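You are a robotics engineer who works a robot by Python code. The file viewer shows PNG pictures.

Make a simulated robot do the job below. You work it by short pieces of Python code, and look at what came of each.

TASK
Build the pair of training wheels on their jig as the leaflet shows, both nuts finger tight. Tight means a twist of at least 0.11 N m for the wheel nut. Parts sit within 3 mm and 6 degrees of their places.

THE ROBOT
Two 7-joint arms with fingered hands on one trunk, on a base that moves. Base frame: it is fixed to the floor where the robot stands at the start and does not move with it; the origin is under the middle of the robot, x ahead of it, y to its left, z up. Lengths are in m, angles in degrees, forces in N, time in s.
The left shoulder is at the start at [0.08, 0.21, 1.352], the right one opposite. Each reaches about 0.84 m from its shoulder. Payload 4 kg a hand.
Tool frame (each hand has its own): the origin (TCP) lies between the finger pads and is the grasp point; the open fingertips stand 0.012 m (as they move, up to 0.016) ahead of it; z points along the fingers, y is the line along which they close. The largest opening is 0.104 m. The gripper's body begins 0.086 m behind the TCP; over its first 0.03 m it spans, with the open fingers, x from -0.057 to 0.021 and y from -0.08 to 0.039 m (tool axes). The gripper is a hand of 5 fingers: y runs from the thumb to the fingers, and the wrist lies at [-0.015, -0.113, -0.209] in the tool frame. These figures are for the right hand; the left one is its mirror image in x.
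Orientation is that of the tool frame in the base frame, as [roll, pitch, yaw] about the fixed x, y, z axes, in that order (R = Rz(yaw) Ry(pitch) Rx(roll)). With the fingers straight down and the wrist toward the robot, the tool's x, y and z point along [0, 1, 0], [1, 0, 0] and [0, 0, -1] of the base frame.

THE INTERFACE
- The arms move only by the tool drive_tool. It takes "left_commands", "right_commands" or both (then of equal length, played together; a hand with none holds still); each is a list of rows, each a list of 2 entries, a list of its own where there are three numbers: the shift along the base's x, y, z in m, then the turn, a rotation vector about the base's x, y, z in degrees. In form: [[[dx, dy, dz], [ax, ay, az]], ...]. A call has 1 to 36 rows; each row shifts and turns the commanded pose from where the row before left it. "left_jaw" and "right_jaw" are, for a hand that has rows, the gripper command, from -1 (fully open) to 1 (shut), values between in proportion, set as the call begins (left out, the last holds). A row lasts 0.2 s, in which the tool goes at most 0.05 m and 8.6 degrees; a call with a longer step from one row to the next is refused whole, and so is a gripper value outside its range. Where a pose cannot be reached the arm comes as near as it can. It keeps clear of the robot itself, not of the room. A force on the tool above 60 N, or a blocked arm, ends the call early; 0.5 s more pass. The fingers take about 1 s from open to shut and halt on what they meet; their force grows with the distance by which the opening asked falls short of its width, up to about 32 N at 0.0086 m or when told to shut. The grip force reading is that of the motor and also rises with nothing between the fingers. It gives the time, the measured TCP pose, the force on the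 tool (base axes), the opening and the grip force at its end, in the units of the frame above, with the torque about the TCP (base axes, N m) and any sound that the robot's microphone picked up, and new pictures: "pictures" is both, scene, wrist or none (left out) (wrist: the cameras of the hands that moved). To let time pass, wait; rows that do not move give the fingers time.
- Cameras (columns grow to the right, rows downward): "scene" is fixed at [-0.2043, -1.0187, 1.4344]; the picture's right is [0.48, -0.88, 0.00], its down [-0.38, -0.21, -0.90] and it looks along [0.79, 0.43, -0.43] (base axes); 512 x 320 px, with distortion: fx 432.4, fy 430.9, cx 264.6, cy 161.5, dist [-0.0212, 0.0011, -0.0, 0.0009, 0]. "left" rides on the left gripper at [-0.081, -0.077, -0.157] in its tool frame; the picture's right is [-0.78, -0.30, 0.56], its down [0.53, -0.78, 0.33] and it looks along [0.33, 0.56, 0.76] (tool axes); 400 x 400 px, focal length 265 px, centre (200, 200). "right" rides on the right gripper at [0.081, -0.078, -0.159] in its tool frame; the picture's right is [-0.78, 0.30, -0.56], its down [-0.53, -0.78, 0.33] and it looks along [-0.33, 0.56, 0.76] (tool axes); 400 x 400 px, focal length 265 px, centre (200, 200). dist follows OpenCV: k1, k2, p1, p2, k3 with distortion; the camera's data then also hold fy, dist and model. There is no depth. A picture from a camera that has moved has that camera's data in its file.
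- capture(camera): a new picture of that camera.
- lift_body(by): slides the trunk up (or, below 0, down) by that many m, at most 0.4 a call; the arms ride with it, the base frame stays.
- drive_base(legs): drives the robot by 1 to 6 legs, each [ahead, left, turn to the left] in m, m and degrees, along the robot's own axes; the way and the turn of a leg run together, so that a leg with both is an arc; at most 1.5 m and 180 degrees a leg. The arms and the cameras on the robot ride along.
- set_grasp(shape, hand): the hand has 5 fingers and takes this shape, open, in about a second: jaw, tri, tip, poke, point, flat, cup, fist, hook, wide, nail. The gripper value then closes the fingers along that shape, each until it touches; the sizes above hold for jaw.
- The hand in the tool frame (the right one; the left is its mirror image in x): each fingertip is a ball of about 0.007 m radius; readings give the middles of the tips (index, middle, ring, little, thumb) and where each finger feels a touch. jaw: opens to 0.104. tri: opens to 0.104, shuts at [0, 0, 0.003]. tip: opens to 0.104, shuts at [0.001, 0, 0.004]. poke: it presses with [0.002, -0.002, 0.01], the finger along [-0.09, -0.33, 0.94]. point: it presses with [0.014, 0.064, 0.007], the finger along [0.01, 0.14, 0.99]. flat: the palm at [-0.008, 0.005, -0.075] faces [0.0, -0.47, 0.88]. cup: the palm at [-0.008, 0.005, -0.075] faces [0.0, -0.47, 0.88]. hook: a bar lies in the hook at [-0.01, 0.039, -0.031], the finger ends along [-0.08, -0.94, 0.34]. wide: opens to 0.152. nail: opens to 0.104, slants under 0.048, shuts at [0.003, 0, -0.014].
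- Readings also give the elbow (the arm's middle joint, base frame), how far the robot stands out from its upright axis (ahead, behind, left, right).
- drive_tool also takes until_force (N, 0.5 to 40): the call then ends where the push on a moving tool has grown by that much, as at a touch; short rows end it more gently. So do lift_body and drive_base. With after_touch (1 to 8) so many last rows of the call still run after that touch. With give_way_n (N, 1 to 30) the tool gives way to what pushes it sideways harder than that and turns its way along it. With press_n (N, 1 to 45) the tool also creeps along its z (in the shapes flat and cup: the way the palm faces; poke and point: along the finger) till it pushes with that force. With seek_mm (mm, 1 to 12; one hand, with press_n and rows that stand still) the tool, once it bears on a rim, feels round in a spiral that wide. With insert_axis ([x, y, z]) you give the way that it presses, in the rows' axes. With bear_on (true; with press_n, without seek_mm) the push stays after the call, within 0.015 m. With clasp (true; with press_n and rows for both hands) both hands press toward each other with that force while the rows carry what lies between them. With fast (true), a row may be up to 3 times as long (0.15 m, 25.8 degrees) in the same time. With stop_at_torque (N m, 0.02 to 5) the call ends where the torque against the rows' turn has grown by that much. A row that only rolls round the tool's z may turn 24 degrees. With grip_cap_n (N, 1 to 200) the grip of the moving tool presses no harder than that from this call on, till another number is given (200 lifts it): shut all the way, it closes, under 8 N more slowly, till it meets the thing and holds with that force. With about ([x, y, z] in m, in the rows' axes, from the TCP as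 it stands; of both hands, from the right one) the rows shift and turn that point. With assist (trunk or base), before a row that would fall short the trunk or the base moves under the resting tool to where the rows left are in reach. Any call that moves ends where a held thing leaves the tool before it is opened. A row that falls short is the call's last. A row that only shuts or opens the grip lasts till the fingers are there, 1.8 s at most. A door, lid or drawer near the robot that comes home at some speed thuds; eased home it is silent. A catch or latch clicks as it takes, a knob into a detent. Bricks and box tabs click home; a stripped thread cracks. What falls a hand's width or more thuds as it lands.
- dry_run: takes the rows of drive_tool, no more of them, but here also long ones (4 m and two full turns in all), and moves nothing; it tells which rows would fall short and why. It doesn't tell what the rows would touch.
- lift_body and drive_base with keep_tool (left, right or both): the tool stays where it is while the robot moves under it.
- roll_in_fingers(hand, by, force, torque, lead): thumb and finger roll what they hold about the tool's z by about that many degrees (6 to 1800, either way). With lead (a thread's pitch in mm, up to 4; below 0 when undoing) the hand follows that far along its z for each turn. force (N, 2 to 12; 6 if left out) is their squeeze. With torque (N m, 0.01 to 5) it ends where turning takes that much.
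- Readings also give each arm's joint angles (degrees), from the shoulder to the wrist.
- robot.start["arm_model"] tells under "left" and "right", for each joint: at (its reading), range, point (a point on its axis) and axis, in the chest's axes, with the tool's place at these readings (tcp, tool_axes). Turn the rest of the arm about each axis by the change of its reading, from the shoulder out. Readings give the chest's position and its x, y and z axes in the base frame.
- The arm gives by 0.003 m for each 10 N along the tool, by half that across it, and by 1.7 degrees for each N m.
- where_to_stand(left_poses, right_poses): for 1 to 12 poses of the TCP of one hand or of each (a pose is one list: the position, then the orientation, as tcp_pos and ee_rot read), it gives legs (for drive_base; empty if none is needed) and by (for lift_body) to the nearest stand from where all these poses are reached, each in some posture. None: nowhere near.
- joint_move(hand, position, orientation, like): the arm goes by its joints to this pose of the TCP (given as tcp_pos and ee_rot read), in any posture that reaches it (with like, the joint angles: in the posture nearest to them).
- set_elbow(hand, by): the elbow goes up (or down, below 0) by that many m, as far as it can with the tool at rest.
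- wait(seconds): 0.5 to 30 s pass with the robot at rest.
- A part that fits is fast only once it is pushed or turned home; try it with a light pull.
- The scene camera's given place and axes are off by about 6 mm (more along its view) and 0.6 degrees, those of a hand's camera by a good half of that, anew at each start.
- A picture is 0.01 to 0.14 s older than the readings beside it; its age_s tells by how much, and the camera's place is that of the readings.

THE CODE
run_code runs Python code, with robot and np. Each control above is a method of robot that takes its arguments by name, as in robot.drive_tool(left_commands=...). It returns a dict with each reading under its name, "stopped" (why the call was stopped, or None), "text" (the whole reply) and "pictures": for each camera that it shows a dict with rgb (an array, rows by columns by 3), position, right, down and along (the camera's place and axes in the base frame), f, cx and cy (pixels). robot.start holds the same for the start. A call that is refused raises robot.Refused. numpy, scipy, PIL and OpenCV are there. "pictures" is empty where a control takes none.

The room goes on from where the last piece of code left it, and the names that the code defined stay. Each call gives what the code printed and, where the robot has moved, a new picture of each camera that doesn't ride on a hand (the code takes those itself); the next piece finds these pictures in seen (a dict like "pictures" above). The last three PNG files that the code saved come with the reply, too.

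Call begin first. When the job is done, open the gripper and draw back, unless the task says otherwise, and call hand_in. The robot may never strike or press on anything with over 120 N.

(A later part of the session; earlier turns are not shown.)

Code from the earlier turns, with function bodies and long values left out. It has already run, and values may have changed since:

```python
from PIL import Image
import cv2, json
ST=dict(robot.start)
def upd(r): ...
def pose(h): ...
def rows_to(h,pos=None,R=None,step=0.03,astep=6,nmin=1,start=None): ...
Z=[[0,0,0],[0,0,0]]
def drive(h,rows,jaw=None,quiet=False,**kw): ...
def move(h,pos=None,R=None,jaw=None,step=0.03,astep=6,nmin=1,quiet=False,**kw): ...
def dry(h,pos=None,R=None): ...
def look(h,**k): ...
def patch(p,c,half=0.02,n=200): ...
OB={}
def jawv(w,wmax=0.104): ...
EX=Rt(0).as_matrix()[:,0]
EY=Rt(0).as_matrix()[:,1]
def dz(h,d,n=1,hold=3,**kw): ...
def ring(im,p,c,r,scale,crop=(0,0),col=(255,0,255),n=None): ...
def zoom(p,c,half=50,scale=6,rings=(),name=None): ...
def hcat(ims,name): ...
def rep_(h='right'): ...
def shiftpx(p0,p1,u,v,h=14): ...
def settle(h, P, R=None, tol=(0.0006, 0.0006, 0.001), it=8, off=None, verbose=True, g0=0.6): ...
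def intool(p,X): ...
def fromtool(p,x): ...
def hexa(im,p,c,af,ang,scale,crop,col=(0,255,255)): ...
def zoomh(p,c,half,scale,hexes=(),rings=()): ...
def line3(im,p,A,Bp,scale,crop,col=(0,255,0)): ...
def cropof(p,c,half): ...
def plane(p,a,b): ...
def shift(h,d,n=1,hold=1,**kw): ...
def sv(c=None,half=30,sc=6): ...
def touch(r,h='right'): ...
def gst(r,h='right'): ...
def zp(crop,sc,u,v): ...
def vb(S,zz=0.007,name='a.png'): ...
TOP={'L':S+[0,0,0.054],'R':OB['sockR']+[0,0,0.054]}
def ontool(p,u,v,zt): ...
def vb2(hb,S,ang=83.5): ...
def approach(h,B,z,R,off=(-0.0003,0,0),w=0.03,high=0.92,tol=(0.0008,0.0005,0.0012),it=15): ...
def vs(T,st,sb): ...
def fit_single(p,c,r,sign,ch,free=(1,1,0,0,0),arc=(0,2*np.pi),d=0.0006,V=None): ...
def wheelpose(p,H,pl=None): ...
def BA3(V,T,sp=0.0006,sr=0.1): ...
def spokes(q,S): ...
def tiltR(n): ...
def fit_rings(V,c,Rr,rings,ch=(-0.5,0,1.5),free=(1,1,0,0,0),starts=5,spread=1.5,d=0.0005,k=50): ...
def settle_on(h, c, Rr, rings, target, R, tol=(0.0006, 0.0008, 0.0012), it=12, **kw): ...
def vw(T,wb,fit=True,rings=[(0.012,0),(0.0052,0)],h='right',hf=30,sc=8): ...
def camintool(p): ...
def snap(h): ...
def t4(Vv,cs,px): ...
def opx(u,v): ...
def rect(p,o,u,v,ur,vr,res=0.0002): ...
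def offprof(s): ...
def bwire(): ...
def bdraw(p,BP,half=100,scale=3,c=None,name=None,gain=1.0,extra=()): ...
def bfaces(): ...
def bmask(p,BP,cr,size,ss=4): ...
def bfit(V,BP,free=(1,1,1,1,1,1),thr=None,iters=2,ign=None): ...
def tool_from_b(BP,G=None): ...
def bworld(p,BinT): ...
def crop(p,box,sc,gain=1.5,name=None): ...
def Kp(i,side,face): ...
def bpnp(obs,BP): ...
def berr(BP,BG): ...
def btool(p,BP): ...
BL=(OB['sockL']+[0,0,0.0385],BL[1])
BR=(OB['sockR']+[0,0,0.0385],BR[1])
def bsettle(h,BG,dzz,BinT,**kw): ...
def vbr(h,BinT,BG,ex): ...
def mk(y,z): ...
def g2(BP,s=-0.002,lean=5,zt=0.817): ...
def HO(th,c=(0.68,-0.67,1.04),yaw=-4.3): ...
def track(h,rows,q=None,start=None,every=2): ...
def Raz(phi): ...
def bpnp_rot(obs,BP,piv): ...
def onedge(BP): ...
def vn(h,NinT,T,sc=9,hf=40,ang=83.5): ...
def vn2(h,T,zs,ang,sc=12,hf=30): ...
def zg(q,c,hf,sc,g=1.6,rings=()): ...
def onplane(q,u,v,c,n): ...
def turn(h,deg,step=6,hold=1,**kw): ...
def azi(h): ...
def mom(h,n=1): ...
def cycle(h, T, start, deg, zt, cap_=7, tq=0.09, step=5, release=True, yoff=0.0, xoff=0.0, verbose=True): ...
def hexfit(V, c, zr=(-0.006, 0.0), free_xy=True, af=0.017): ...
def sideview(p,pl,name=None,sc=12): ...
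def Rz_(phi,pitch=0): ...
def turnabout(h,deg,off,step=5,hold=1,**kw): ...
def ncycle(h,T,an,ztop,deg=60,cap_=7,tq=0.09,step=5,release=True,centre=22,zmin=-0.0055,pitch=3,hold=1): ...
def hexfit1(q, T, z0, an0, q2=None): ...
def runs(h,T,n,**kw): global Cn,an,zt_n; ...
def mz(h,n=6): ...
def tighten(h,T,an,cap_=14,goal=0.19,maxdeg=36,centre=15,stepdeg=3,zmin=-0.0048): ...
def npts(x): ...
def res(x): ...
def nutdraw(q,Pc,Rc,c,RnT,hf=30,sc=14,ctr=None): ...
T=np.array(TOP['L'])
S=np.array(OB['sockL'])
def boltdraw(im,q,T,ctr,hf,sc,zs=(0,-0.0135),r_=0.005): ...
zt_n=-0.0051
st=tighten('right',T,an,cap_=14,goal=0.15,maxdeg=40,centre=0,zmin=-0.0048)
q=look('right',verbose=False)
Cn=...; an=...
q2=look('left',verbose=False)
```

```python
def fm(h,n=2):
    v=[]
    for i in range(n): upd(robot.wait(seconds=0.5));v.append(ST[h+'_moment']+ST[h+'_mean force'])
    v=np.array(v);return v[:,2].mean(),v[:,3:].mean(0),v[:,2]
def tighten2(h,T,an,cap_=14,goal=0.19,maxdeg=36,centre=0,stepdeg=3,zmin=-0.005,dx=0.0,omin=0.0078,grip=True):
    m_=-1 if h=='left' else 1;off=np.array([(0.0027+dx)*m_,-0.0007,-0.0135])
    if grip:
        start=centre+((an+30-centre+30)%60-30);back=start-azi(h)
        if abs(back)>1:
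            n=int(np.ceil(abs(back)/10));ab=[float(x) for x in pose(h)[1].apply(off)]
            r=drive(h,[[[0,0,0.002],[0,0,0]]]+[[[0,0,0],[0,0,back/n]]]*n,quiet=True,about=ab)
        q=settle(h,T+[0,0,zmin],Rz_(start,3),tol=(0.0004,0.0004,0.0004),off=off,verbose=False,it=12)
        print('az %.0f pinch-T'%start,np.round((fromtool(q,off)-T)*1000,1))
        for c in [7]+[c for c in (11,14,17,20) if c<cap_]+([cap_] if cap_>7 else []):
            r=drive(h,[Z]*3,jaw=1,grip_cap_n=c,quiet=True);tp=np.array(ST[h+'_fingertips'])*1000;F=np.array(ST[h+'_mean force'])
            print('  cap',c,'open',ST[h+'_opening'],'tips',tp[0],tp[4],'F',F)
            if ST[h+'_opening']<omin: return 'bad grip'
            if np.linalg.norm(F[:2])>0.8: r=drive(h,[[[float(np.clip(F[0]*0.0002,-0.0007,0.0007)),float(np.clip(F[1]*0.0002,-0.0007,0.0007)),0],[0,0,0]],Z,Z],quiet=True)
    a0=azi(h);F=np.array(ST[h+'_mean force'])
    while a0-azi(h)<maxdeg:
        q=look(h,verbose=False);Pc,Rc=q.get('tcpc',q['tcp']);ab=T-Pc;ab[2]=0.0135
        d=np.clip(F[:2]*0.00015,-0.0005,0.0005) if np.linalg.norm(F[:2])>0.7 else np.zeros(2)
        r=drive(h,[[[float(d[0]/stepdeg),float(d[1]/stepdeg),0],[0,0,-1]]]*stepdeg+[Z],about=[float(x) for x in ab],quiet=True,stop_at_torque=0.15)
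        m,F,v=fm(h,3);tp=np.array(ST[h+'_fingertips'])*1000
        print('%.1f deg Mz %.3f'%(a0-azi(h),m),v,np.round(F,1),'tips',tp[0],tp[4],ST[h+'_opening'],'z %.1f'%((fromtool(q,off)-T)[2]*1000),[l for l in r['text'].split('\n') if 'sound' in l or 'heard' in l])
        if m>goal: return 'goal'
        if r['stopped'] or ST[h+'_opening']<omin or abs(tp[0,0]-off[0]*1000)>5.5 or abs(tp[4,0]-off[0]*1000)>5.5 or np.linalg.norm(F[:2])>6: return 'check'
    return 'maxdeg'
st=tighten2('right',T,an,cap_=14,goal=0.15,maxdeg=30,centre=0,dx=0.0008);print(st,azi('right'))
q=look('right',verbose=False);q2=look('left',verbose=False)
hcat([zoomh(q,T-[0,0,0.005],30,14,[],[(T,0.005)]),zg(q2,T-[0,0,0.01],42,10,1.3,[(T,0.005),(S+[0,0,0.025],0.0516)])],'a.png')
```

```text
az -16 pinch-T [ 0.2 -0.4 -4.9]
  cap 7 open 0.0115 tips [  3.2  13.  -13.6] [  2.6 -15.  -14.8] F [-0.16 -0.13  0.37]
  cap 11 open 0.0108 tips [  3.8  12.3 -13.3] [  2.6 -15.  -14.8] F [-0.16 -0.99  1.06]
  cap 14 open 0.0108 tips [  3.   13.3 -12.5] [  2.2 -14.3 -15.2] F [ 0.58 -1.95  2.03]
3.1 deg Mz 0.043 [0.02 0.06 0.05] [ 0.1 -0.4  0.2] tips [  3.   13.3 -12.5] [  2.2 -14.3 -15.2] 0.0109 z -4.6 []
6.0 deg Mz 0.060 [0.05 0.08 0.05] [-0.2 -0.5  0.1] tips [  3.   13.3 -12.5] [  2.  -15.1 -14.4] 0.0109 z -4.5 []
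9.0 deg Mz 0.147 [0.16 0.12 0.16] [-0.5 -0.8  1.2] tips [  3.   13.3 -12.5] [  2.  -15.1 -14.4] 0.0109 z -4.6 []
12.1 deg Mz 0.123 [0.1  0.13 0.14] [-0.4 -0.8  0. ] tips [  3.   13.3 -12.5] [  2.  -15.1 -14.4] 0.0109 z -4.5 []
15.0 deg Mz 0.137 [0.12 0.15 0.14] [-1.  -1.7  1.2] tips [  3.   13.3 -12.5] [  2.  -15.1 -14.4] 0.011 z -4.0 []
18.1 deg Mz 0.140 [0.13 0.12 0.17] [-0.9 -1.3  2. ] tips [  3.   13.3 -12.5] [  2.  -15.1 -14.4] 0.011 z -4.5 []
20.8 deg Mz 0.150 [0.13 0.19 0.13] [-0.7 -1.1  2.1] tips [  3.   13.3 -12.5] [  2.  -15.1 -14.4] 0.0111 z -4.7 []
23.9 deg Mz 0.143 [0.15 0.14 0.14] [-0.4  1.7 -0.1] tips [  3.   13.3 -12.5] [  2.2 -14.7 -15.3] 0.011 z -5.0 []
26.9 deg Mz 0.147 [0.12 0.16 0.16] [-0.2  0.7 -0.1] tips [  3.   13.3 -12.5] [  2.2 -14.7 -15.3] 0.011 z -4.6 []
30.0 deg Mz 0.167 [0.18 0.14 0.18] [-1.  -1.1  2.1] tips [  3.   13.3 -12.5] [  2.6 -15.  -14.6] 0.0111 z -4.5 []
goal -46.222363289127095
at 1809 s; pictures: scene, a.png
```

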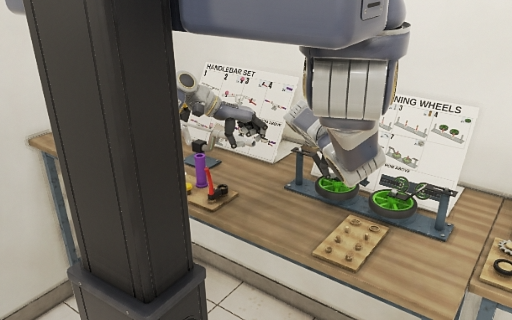

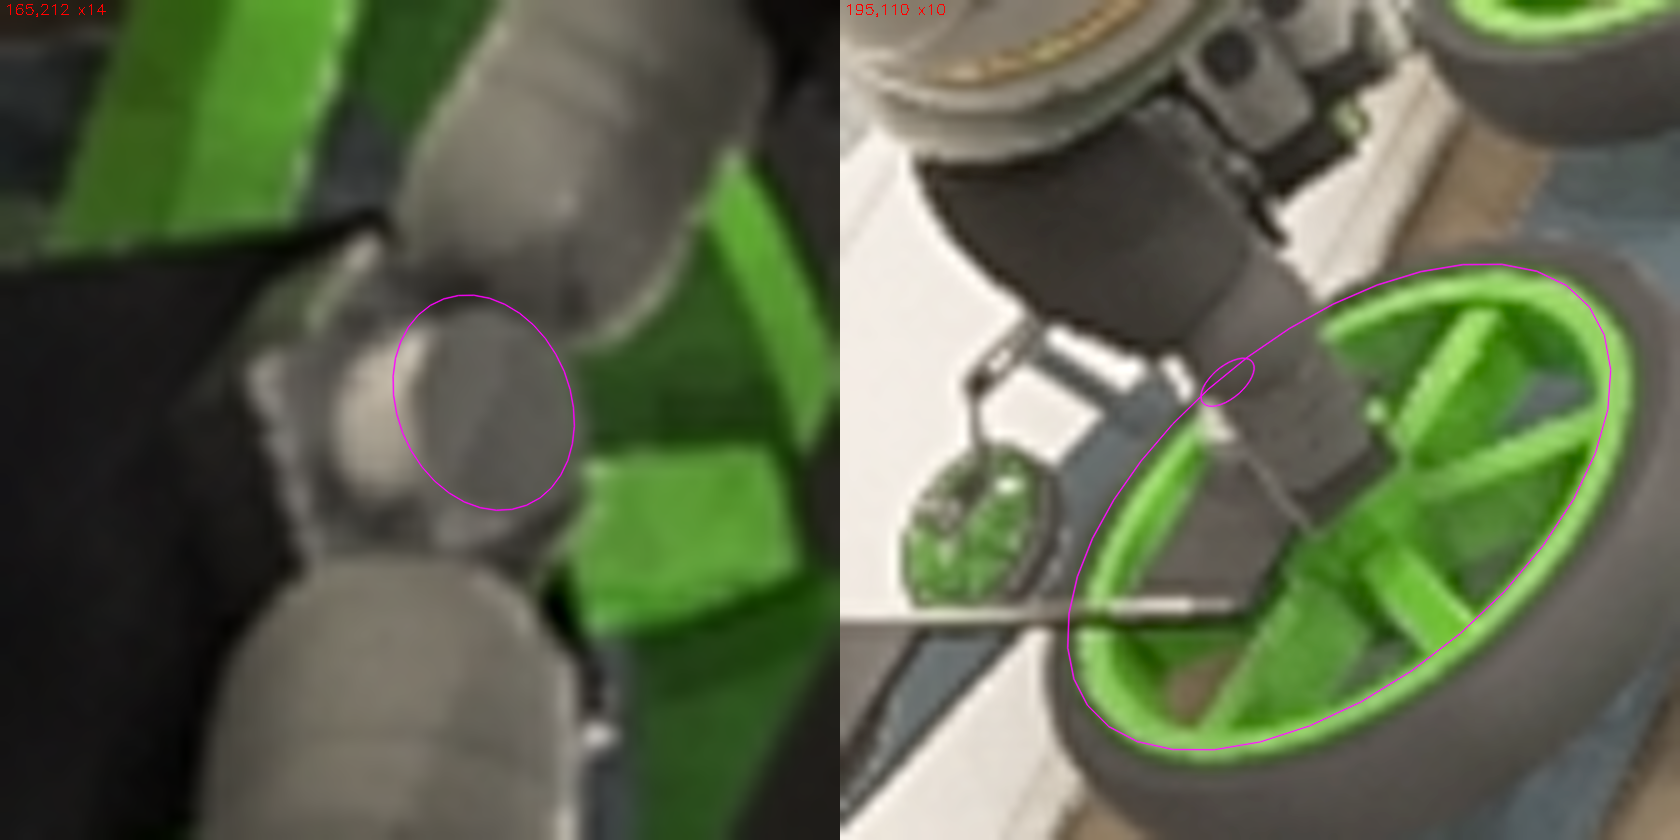

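```python
r=drive('right',[Z]*3,jaw=jawv(0.027),quiet=True)
q=look('right',verbose=False);Cn,an=hexfit1(q,T,zt_n,an-25)
i1=zoomh(q,T-[0,0,0.005],30,14,[(Cn,0.017,an)],[(T,0.005)])
st=tighten2('right',T,an,cap_=18,goal=0.185,maxdeg=24,centre=5,dx=0.0008);print(st,azi('right'))
q=look('right',verbose=False)
hcat([i1,zoomh(q,T-[0,0,0.005],30,14,[],[(T,0.005)])],'a.png')
```

```text
hex xy [ 0.2 -0.1] az 1.8 score 0.79
az 32 pinch-T [-0.1 -0.1 -4.7]
  cap 7 open 0.0114 tips [  3.4  13.2 -12.9] [  3.3 -15.1 -15.3] F [0.09 0.09 0.29]
  cap 11 open 0.0111 tips [  3.   12.5 -12.8] [  3.3 -15.1 -15.3] F [ 0.1  -0.37  1.66]
  cap 14 open 0.0107 tips [  3.   12.5 -12.8] [  3.3 -15.1 -15.3] F [0.44 0.06 1.53]
  cap 17 open 0.01 tips [  9.   11.8 -12.5] [  3.3 -15.1 -15.3] F [ 1.87 -0.91  1.99]
  cap 18 open 0.0101 tips [  2.   12.1 -13.6] [  3.4 -15.5 -15.1] F [-0.25 -0.94  2.65]
3.2 deg Mz 0.107 [0.11 0.09 0.12] [-0.8  1.5  0.2] tips [  2.8  11.8 -12.7] [  3.9 -15.1 -15.3] 0.0101 z -4.5 []
5.9 deg Mz 0.130 [0.09 0.15 0.15] [-0.7  0.3  1.3] tips [  2.8  11.8 -12.7] [  3.9 -15.1 -15.3] 0.0101 z -4.5 []
9.0 deg Mz 0.150 [0.14 0.13 0.18] [-0.3 -0.1 -0. ] tips [  2.8  11.8 -12.7] [  3.9 -15.1 -15.3] 0.0099 z -4.8 []
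11.9 deg Mz 0.173 [0.15 0.17 0.2 ] [-1.4 -0.4 -0.1] tips [  2.8  11.8 -12.7] [  3.9 -15.1 -15.3] 0.0099 z -4.4 []
15.0 deg Mz 0.170 [0.21 0.14 0.16] [ 0.  -2.6  1.7] tips [  2.8  11.8 -12.7] [  3.  -15.  -14.6] 0.0099 z -4.4 []
17.9 deg Mz 0.167 [0.17 0.18 0.15] [-0.2 -0.1  2. ] tips [  2.8  11.8 -12.7] [  3.  -15.  -14.6] 0.01 z -4.5 []
21.0 deg Mz 0.167 [0.14 0.22 0.14] [ 0.2 -2.2  0.2] tips [  2.8  11.8 -12.7] [  1.4 -15.7 -14.3] 0.0099 z -4.3 []
23.8 deg Mz 0.197 [0.19 0.19 0.21] [-0.4 -1.   1.6] tips [  2.8  11.8 -12.7] [  3.9 -14.9 -14.5] 0.0105 z -3.7 []
goal 8.389518465546079
at 1841 s; pictures: scene, a.png
```

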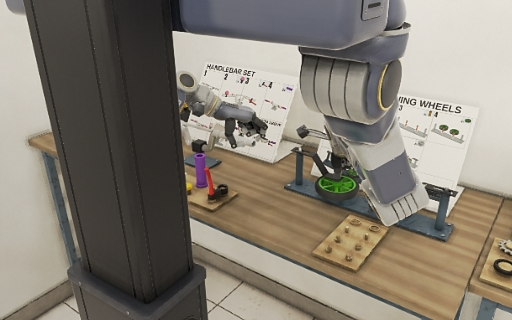

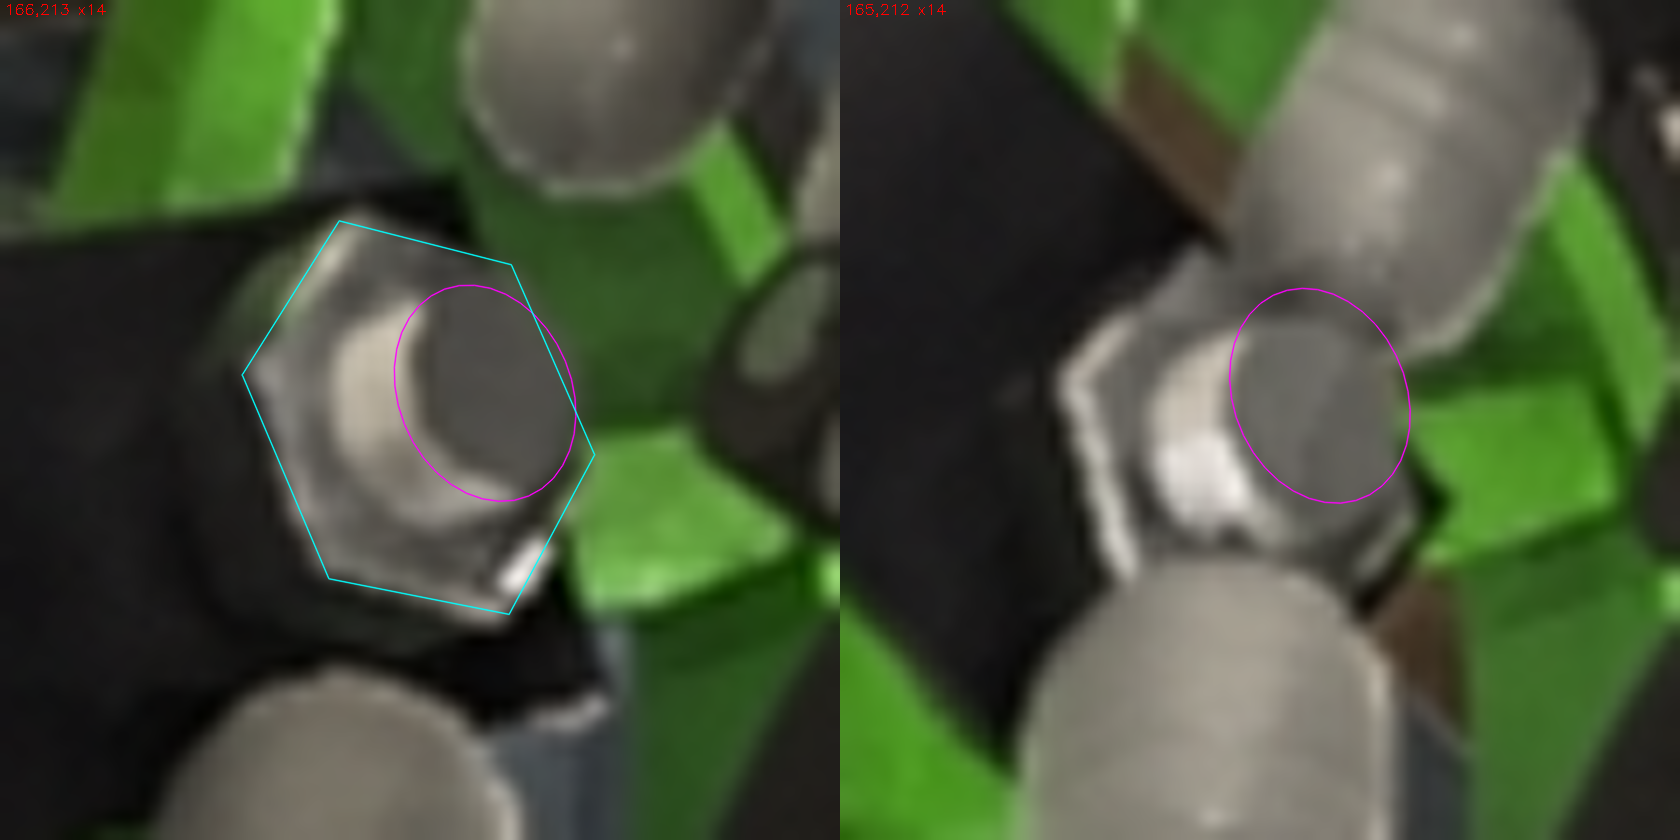

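```python
mz('right',8)
r=drive('right',[Z]*3,jaw=jawv(0.027),quiet=True)
mz('right',6)
q=look('right',verbose=False);Cn,an=hexfit1(q,T,zt_n,an-15)
q2=look('left',verbose=False)
hcat([zoomh(q,T-[0,0,0.005],30,14,[(Cn,0.017,an)],[(T,0.005)]),zg(q2,T-[0,0,0.01],42,10,1.3,[(T,0.005),(S+[0,0,0.025],0.0516)])],'a.png')
```

```text
M mean [ 0.015 -0.006  0.185] Mz [0.18 0.16 0.19 0.17 0.19 0.2  0.18 0.21] F [-0.28 -1.3   1.5 ] open 0.0088 grip 17.6 [0.0084, 0.0118, -0.0124] [0.003, -0.0157, -0.0146]
  M mean [ 0.002  0.008 -0.008] Mz [ 0.01 -0.03  0.   -0.04  0.    0.01] F [ 0.1  -0.05  0.05] open 0.0269 grip 0.1 [0.0026, 0.0206, -0.0143] [0.0012, -0.0219, -0.0144]
   hex xy [-0.2 -0.4] az -14.3 score 0.79
at 1850 s; pictures: scene, a.png
```

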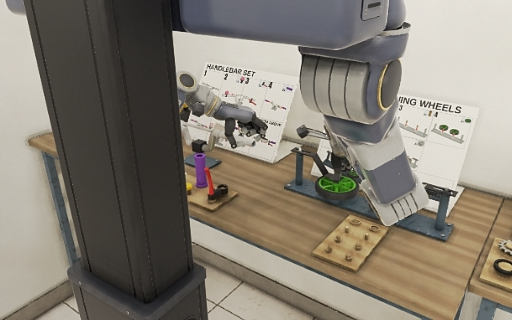

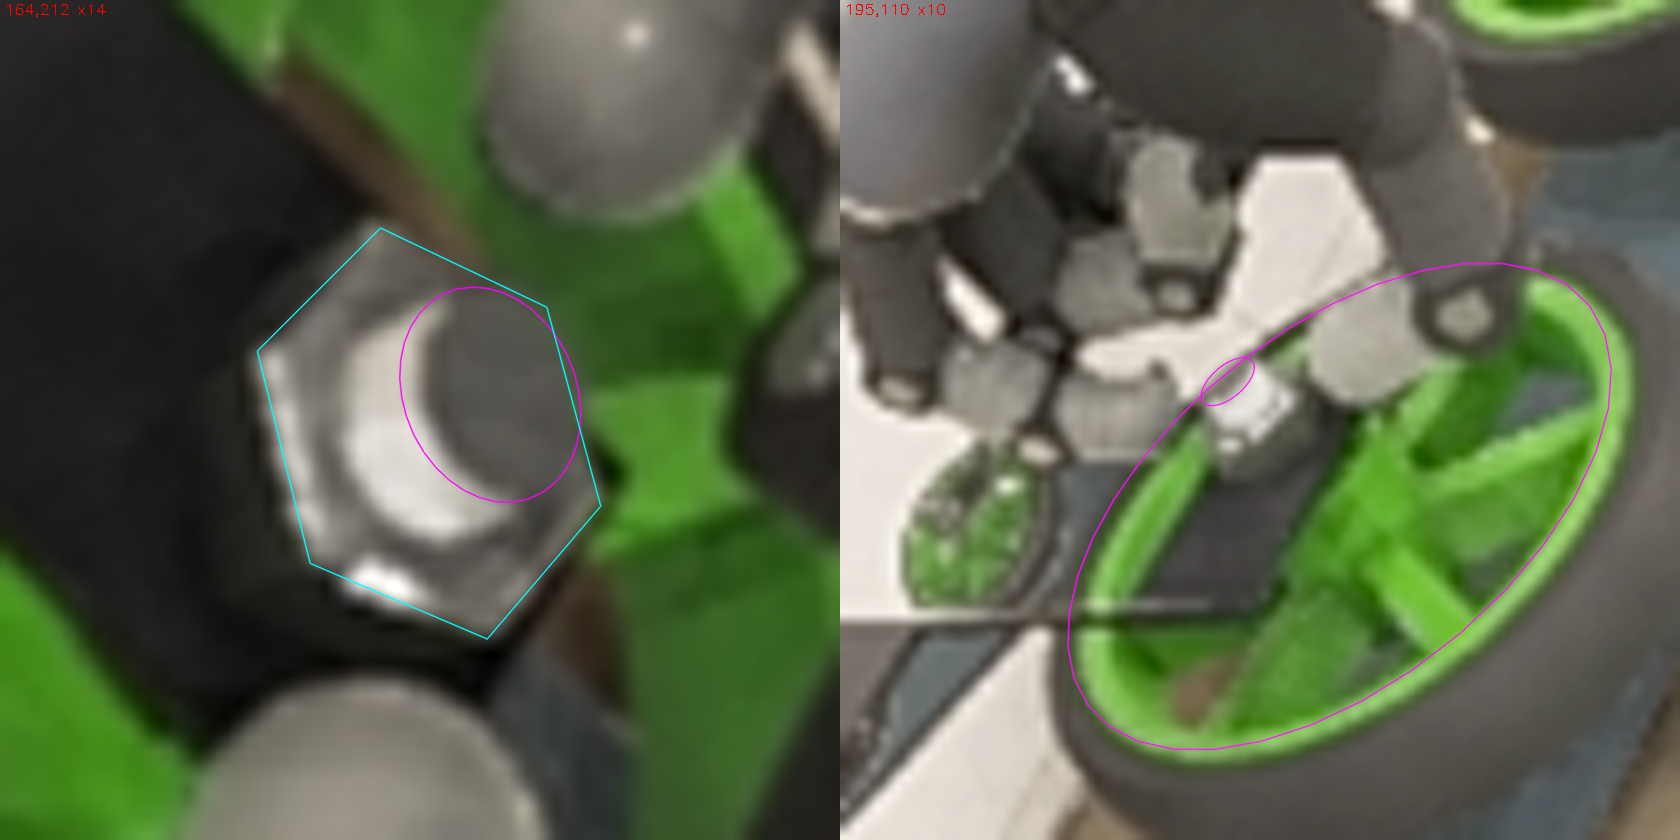

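```python
r=dz('right',0.06,n=6,hold=2)
q=look('right',verbose=False);q2=look('left',verbose=False)
hcat([cv2.resize(q['rgb'],None,fx=2.4,fy=2.4,interpolation=cv2.INTER_CUBIC),cv2.resize(q2['rgb'],None,fx=2.4,fy=2.4,interpolation=cv2.INTER_CUBIC)],'a.png')
```

```text
right t=1852.0 pos [ 0.847  -0.6685  0.9221] rot [177.1, -0.2, 98.1] F [0.7, -0.5, 0.0] M [0.02, -0.03, 0.03] open 0.0269 grip 0.0
   > left_mean force: [-0.04, -0.34, -0.1]
   > right_mean force: [-0.09, 0.12, -0.24]
   > right joints allow a turn about the tool's z of: [90.0, -100.0]
at 1852 s; pictures: scene, a.png
```

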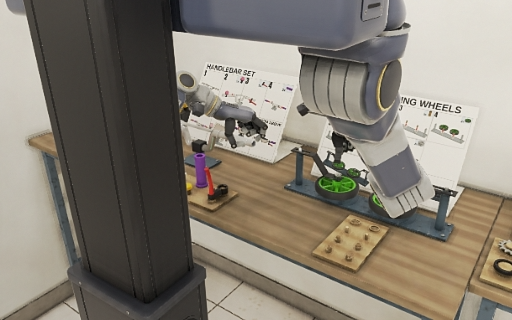

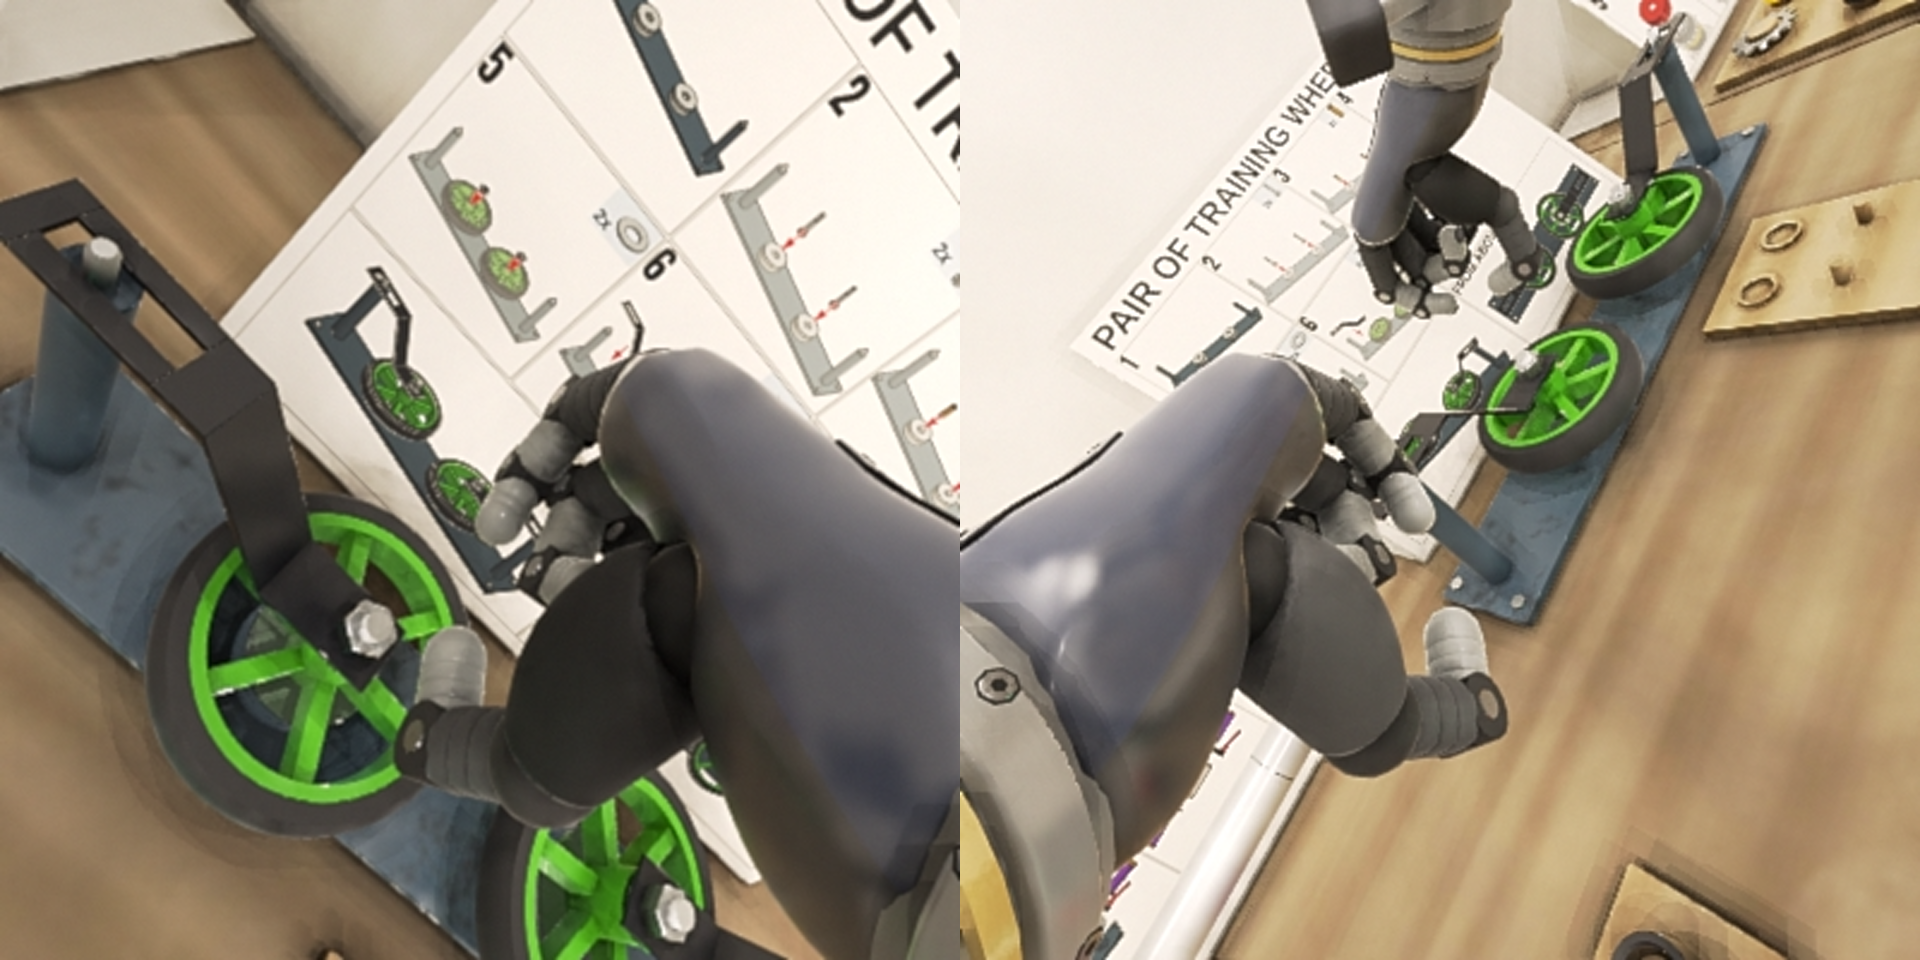

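```python
SL=np.array(OB['sockL']);SR=np.array(OB['sockR']);TL=np.array(TOP['L']);TR=np.array(TOP['R'])
i1=bdraw(q,BL,half=130,scale=3.5,gain=1.3,extra=[(TL,0.005),(SL+[0,0,0.025],0.0516)])
s1=spokes(q,SL)
# move right hand over right stack for a look
P0,R0=pose('right')
tgt=np.array([0.815,-0.87,0.96])
print(dry('right',rows_to('right',tgt,Rz_(0,5))) if False else '')
r=move('right',P0+[0,0,0.04],None,quiet=True)
r=move('right',tgt,Rz_(0,5))
r=drive('right',[Z]*2,quiet=True)
qR=look('right',verbose=False)
i2=bdraw(qR,BR,half=130,scale=3.5,gain=1.3,extra=[(TR,0.005),(SR+[0,0,0.025],0.0516)])
hcat([i1,i2],'a.png');hcat([s1,spokes(qR,SL),spokes(qR,SR)],'b.png')
```

```text
right t=1854.7 pos [ 0.8128 -0.8715  0.9612] rot [174.7, 0.0, 89.7] F [0.0, 0.9, 0.8] M [0.02, 0.0, -0.02] open 0.0269 grip 0.0
   > right joints allow a turn about the tool's z of: [170.0, -150.0]
at 1855 s; pictures: scene, a.png, b.png
```

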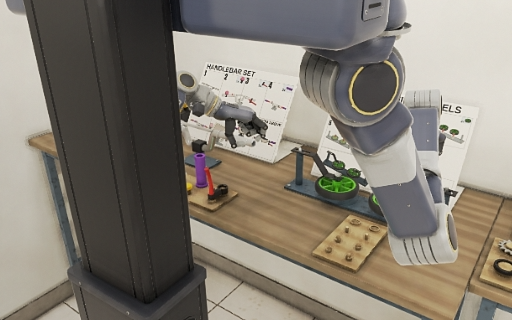

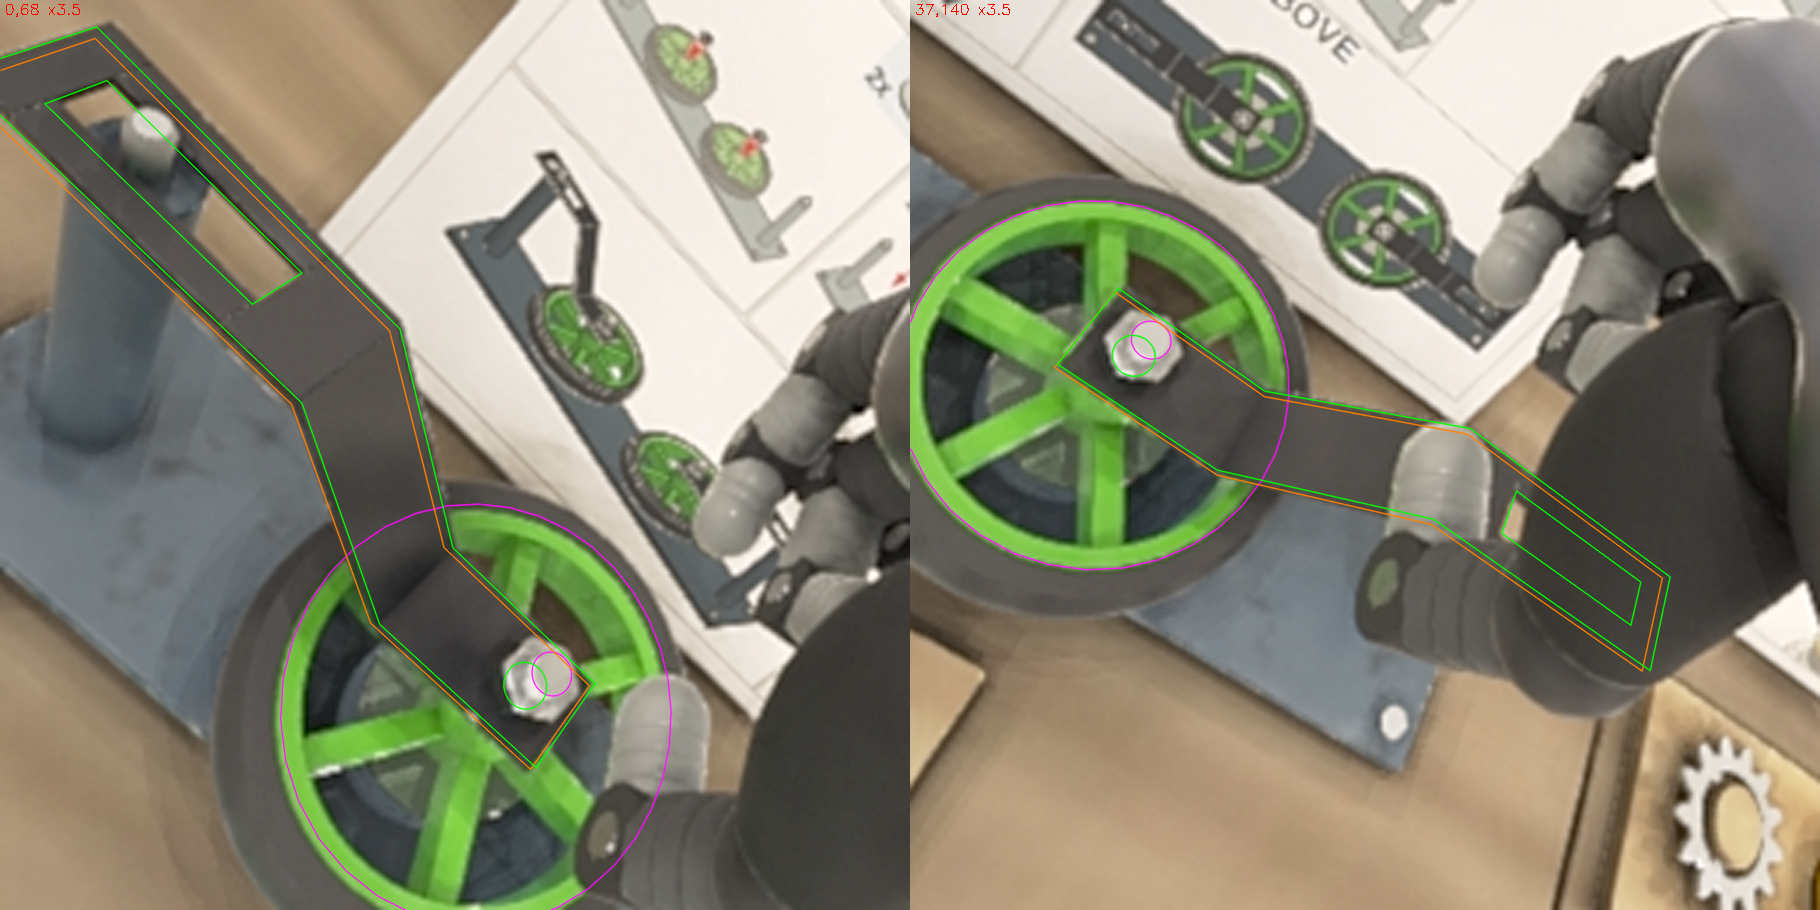

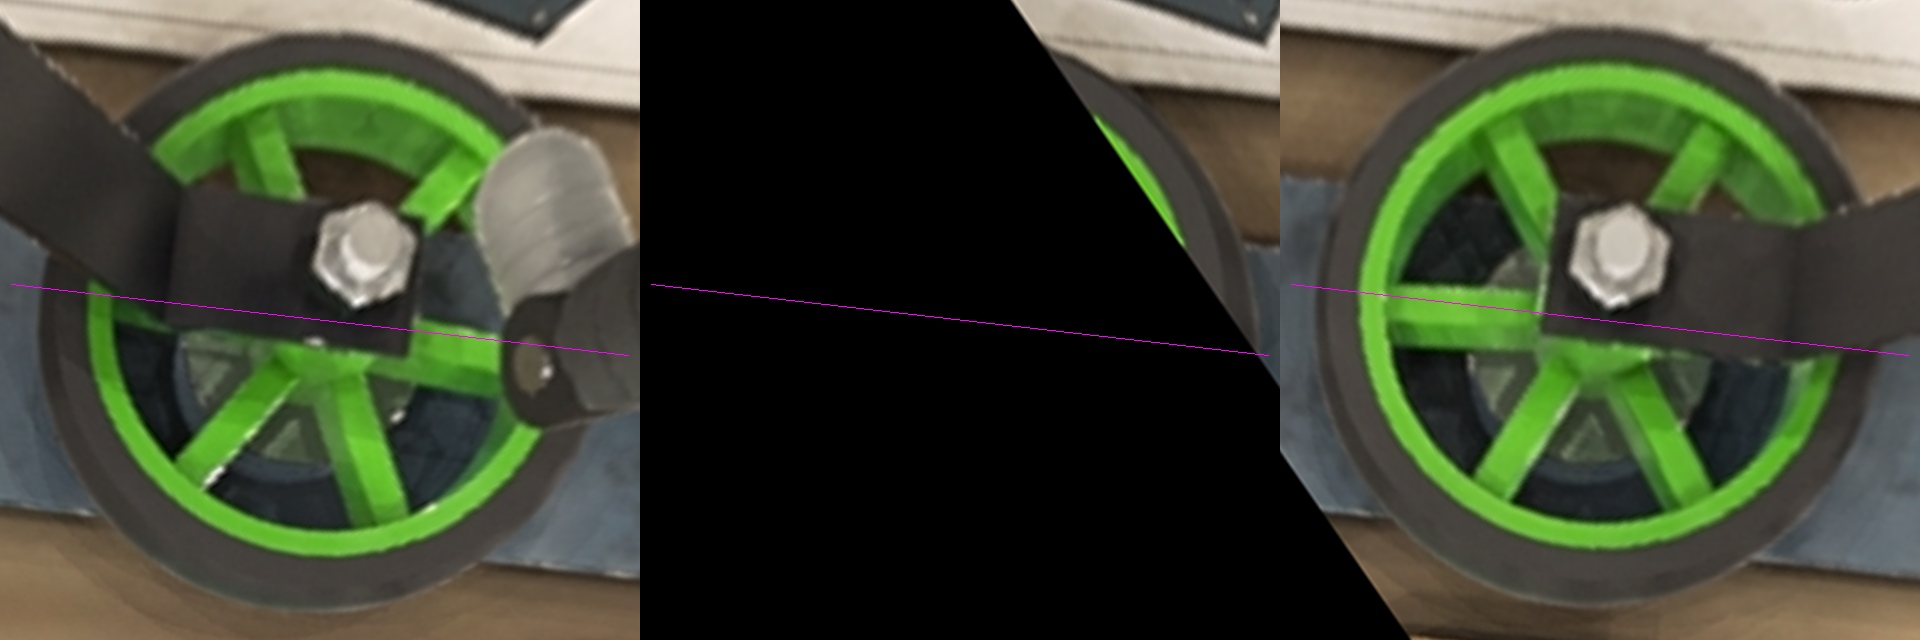

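```python
def spokeang(q,S):
    im=patch(q,S+[0,0,0.016],0.07,640).astype(np.float32);g=im[...,1]-0.5*(im[...,0]+im[...,2]);g=cv2.GaussianBlur(g,(0,0),3)
    gx=cv2.Sobel(g,cv2.CV_32F,1,0);gy=-cv2.Sobel(g,cv2.CV_32F,0,1);yy,xx=np.mgrid[:640,:640];X=(xx-319.5)*0.14/640;Y=-(yy-319.5)*0.14/640
    r=np.hypot(X,Y);ph=np.degrees(np.arctan2(Y,X));ed=np.degrees(np.arctan2(gy,gx))+90;m=np.hypot(gx,gy)
    rad=np.abs((ed-ph+90)%180-90)<25;ok=(r>0.02)&(r<0.04)&rad&(m>15)
    out=[]
    for k in range(6):
        sel=ok&(np.abs((ph-(60*k-6.5)+180)%360-180)<28)
        if sel.sum()>150:
            z=np.sum(m[sel]**2*np.exp(6j*np.radians(ed[sel]+6.5)));out.append((k,round(float(np.degrees(np.angle(z))/6),1),int(sel.sum())))
    return out
print('L',spokeang(q,SL));print('R',spokeang(qR,SR))
# leaflet's from-above view
Image.fromarray(zoom(qR,(135,190),60,14)).save('a.png')
```

```text
L [(0, -4.4, 2982), (1, -4.1, 1382), (2, -9.3, 1360), (3, -2.9, 313), (4, -6.9, 3413), (5, -4.6, 4522)]
R [(1, 4.6, 1632), (2, 2.6, 3281), (3, 3.8, 3551), (4, 4.8, 3822), (5, 4.3, 4478)]
at 1855 s; pictures: a.png
```

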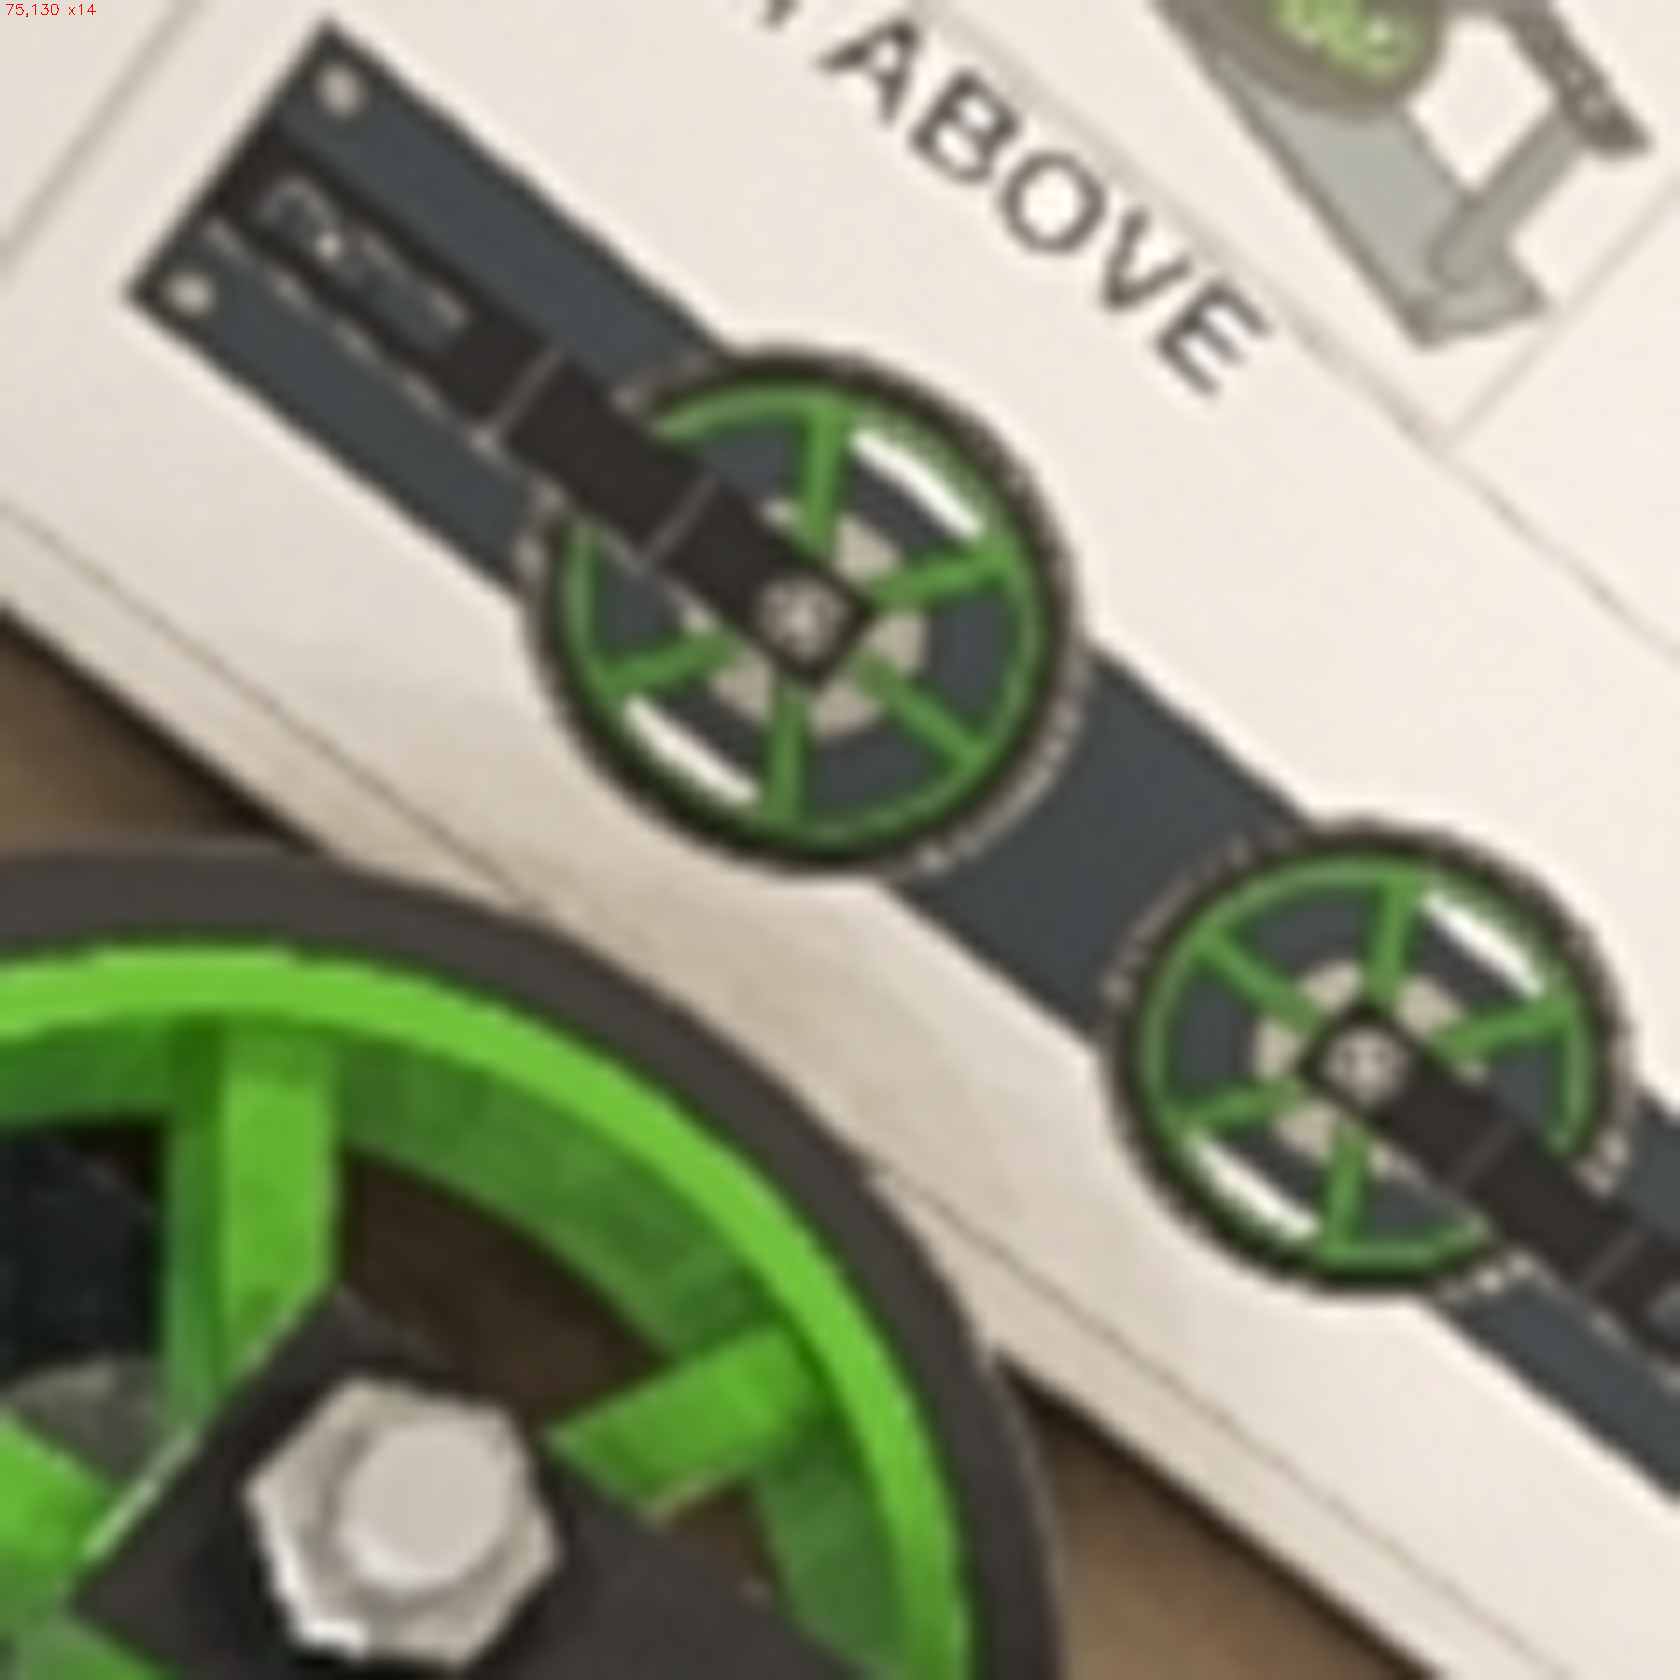

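```python
r=upd(robot.set_grasp(shape='point',hand='right'));print(ST['right_fingertips'])
offP=np.array(ST['right_fingertips'][0]);print(EX,EY)
Rp=Rz_(-6.5,0)
def tipP(S,ang,z,r_=0.033): a=np.radians(ang);return S+r_*(-np.cos(a)*np.array(EY)+np.sin(a)*np.array(EX))+[0,0,z]
Pt=tipP(SR,0,0.075)-Rp.apply(offP);print(Pt)
print(robot.dry_run(right_commands=rows_to('right',Pt-[0,0,0.06],Rp))['text'][:400])
print(robot.dry_run(right_commands=rows_to('right',tipP(SL,0,0.016)-Rp.apply(offP),Rp))['text'][:400])
```

```text
[[0.0154, 0.0657, -0.0025], [-0.0098, -0.0077, -0.0555], [-0.0251, -0.0113, -0.0569], [-0.0382, -0.0095, -0.0631], [0.0178, 0.0325, -0.0284]]
[0.1132 0.9936 0.    ] [ 0.9936 -0.1132  0.    ]
[ 0.7265 -0.8327  0.8988]
every row is in reach
right fingertips at the last pose, as now bent (base frame): [[0.794, -0.823, 0.838], [0.719, -0.84, 0.891], [0.713, -0.855, 0.893], [0.713, -0.868, 0.899], [0.762, -0.817, 0.864]]
every row is in reach
right fingertips at the last pose, as now bent (base frame): [[0.812, -0.661, 0.84], [0.737, -0.677, 0.893], [0.731, -0.692, 0.895], [0.731, -0.705, 0.901], [0.78, -0.654, 0.866]]
at 1857 s; pictures: scene
```

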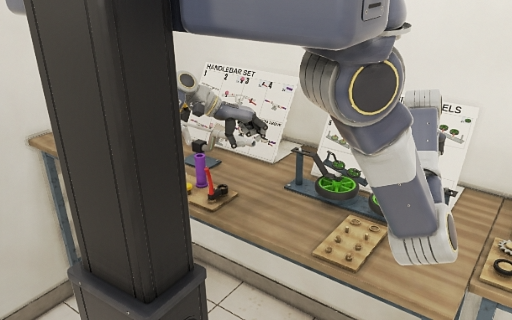

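```python
offP=np.array([0.0148,0.065,-0.001])
r=move('right',Pt+[0,0,0.03],Rp,quiet=True)
q=settle('right',tipP(SR,0,0.045),Rp,off=offP,tol=(0.001,0.001,0.001))
q2=look('left',verbose=False);print(ST['right_fingertips'],spokeang(q,SR))
hcat([zg(q,SR+[0,0,0.03],100,4.5,1.2,[(tipP(SR,0,0.045),0.007),(tipP(SR,0,0.016),0.007)]),zg(q2,SR+[0,0,0.04],50,9,1.2,[(tipP(SR,0,0.045),0.007),(tipP(SR,0,0.016),0.007)])],'a.png')
```

```text
settle right [ 0.7266 -0.8322  0.87  ] [-0.   0.  -0.3] loc [[-0.4, 0.2, -57.9], [0.7, -0.2, 0.4]]
[[0.0144, 0.0624, -0.0003], [-0.0101, -0.0078, -0.0571], [-0.0255, -0.0099, -0.0625], [-0.0367, -0.009, -0.066], [0.0184, 0.0315, -0.0267]] [(0, 1.4, 630), (2, 0.8, 3334), (3, 4.4, 2608), (4, 3.5, 3589), (5, 28.0, 230)]
at 1860 s; pictures: scene, a.png
```

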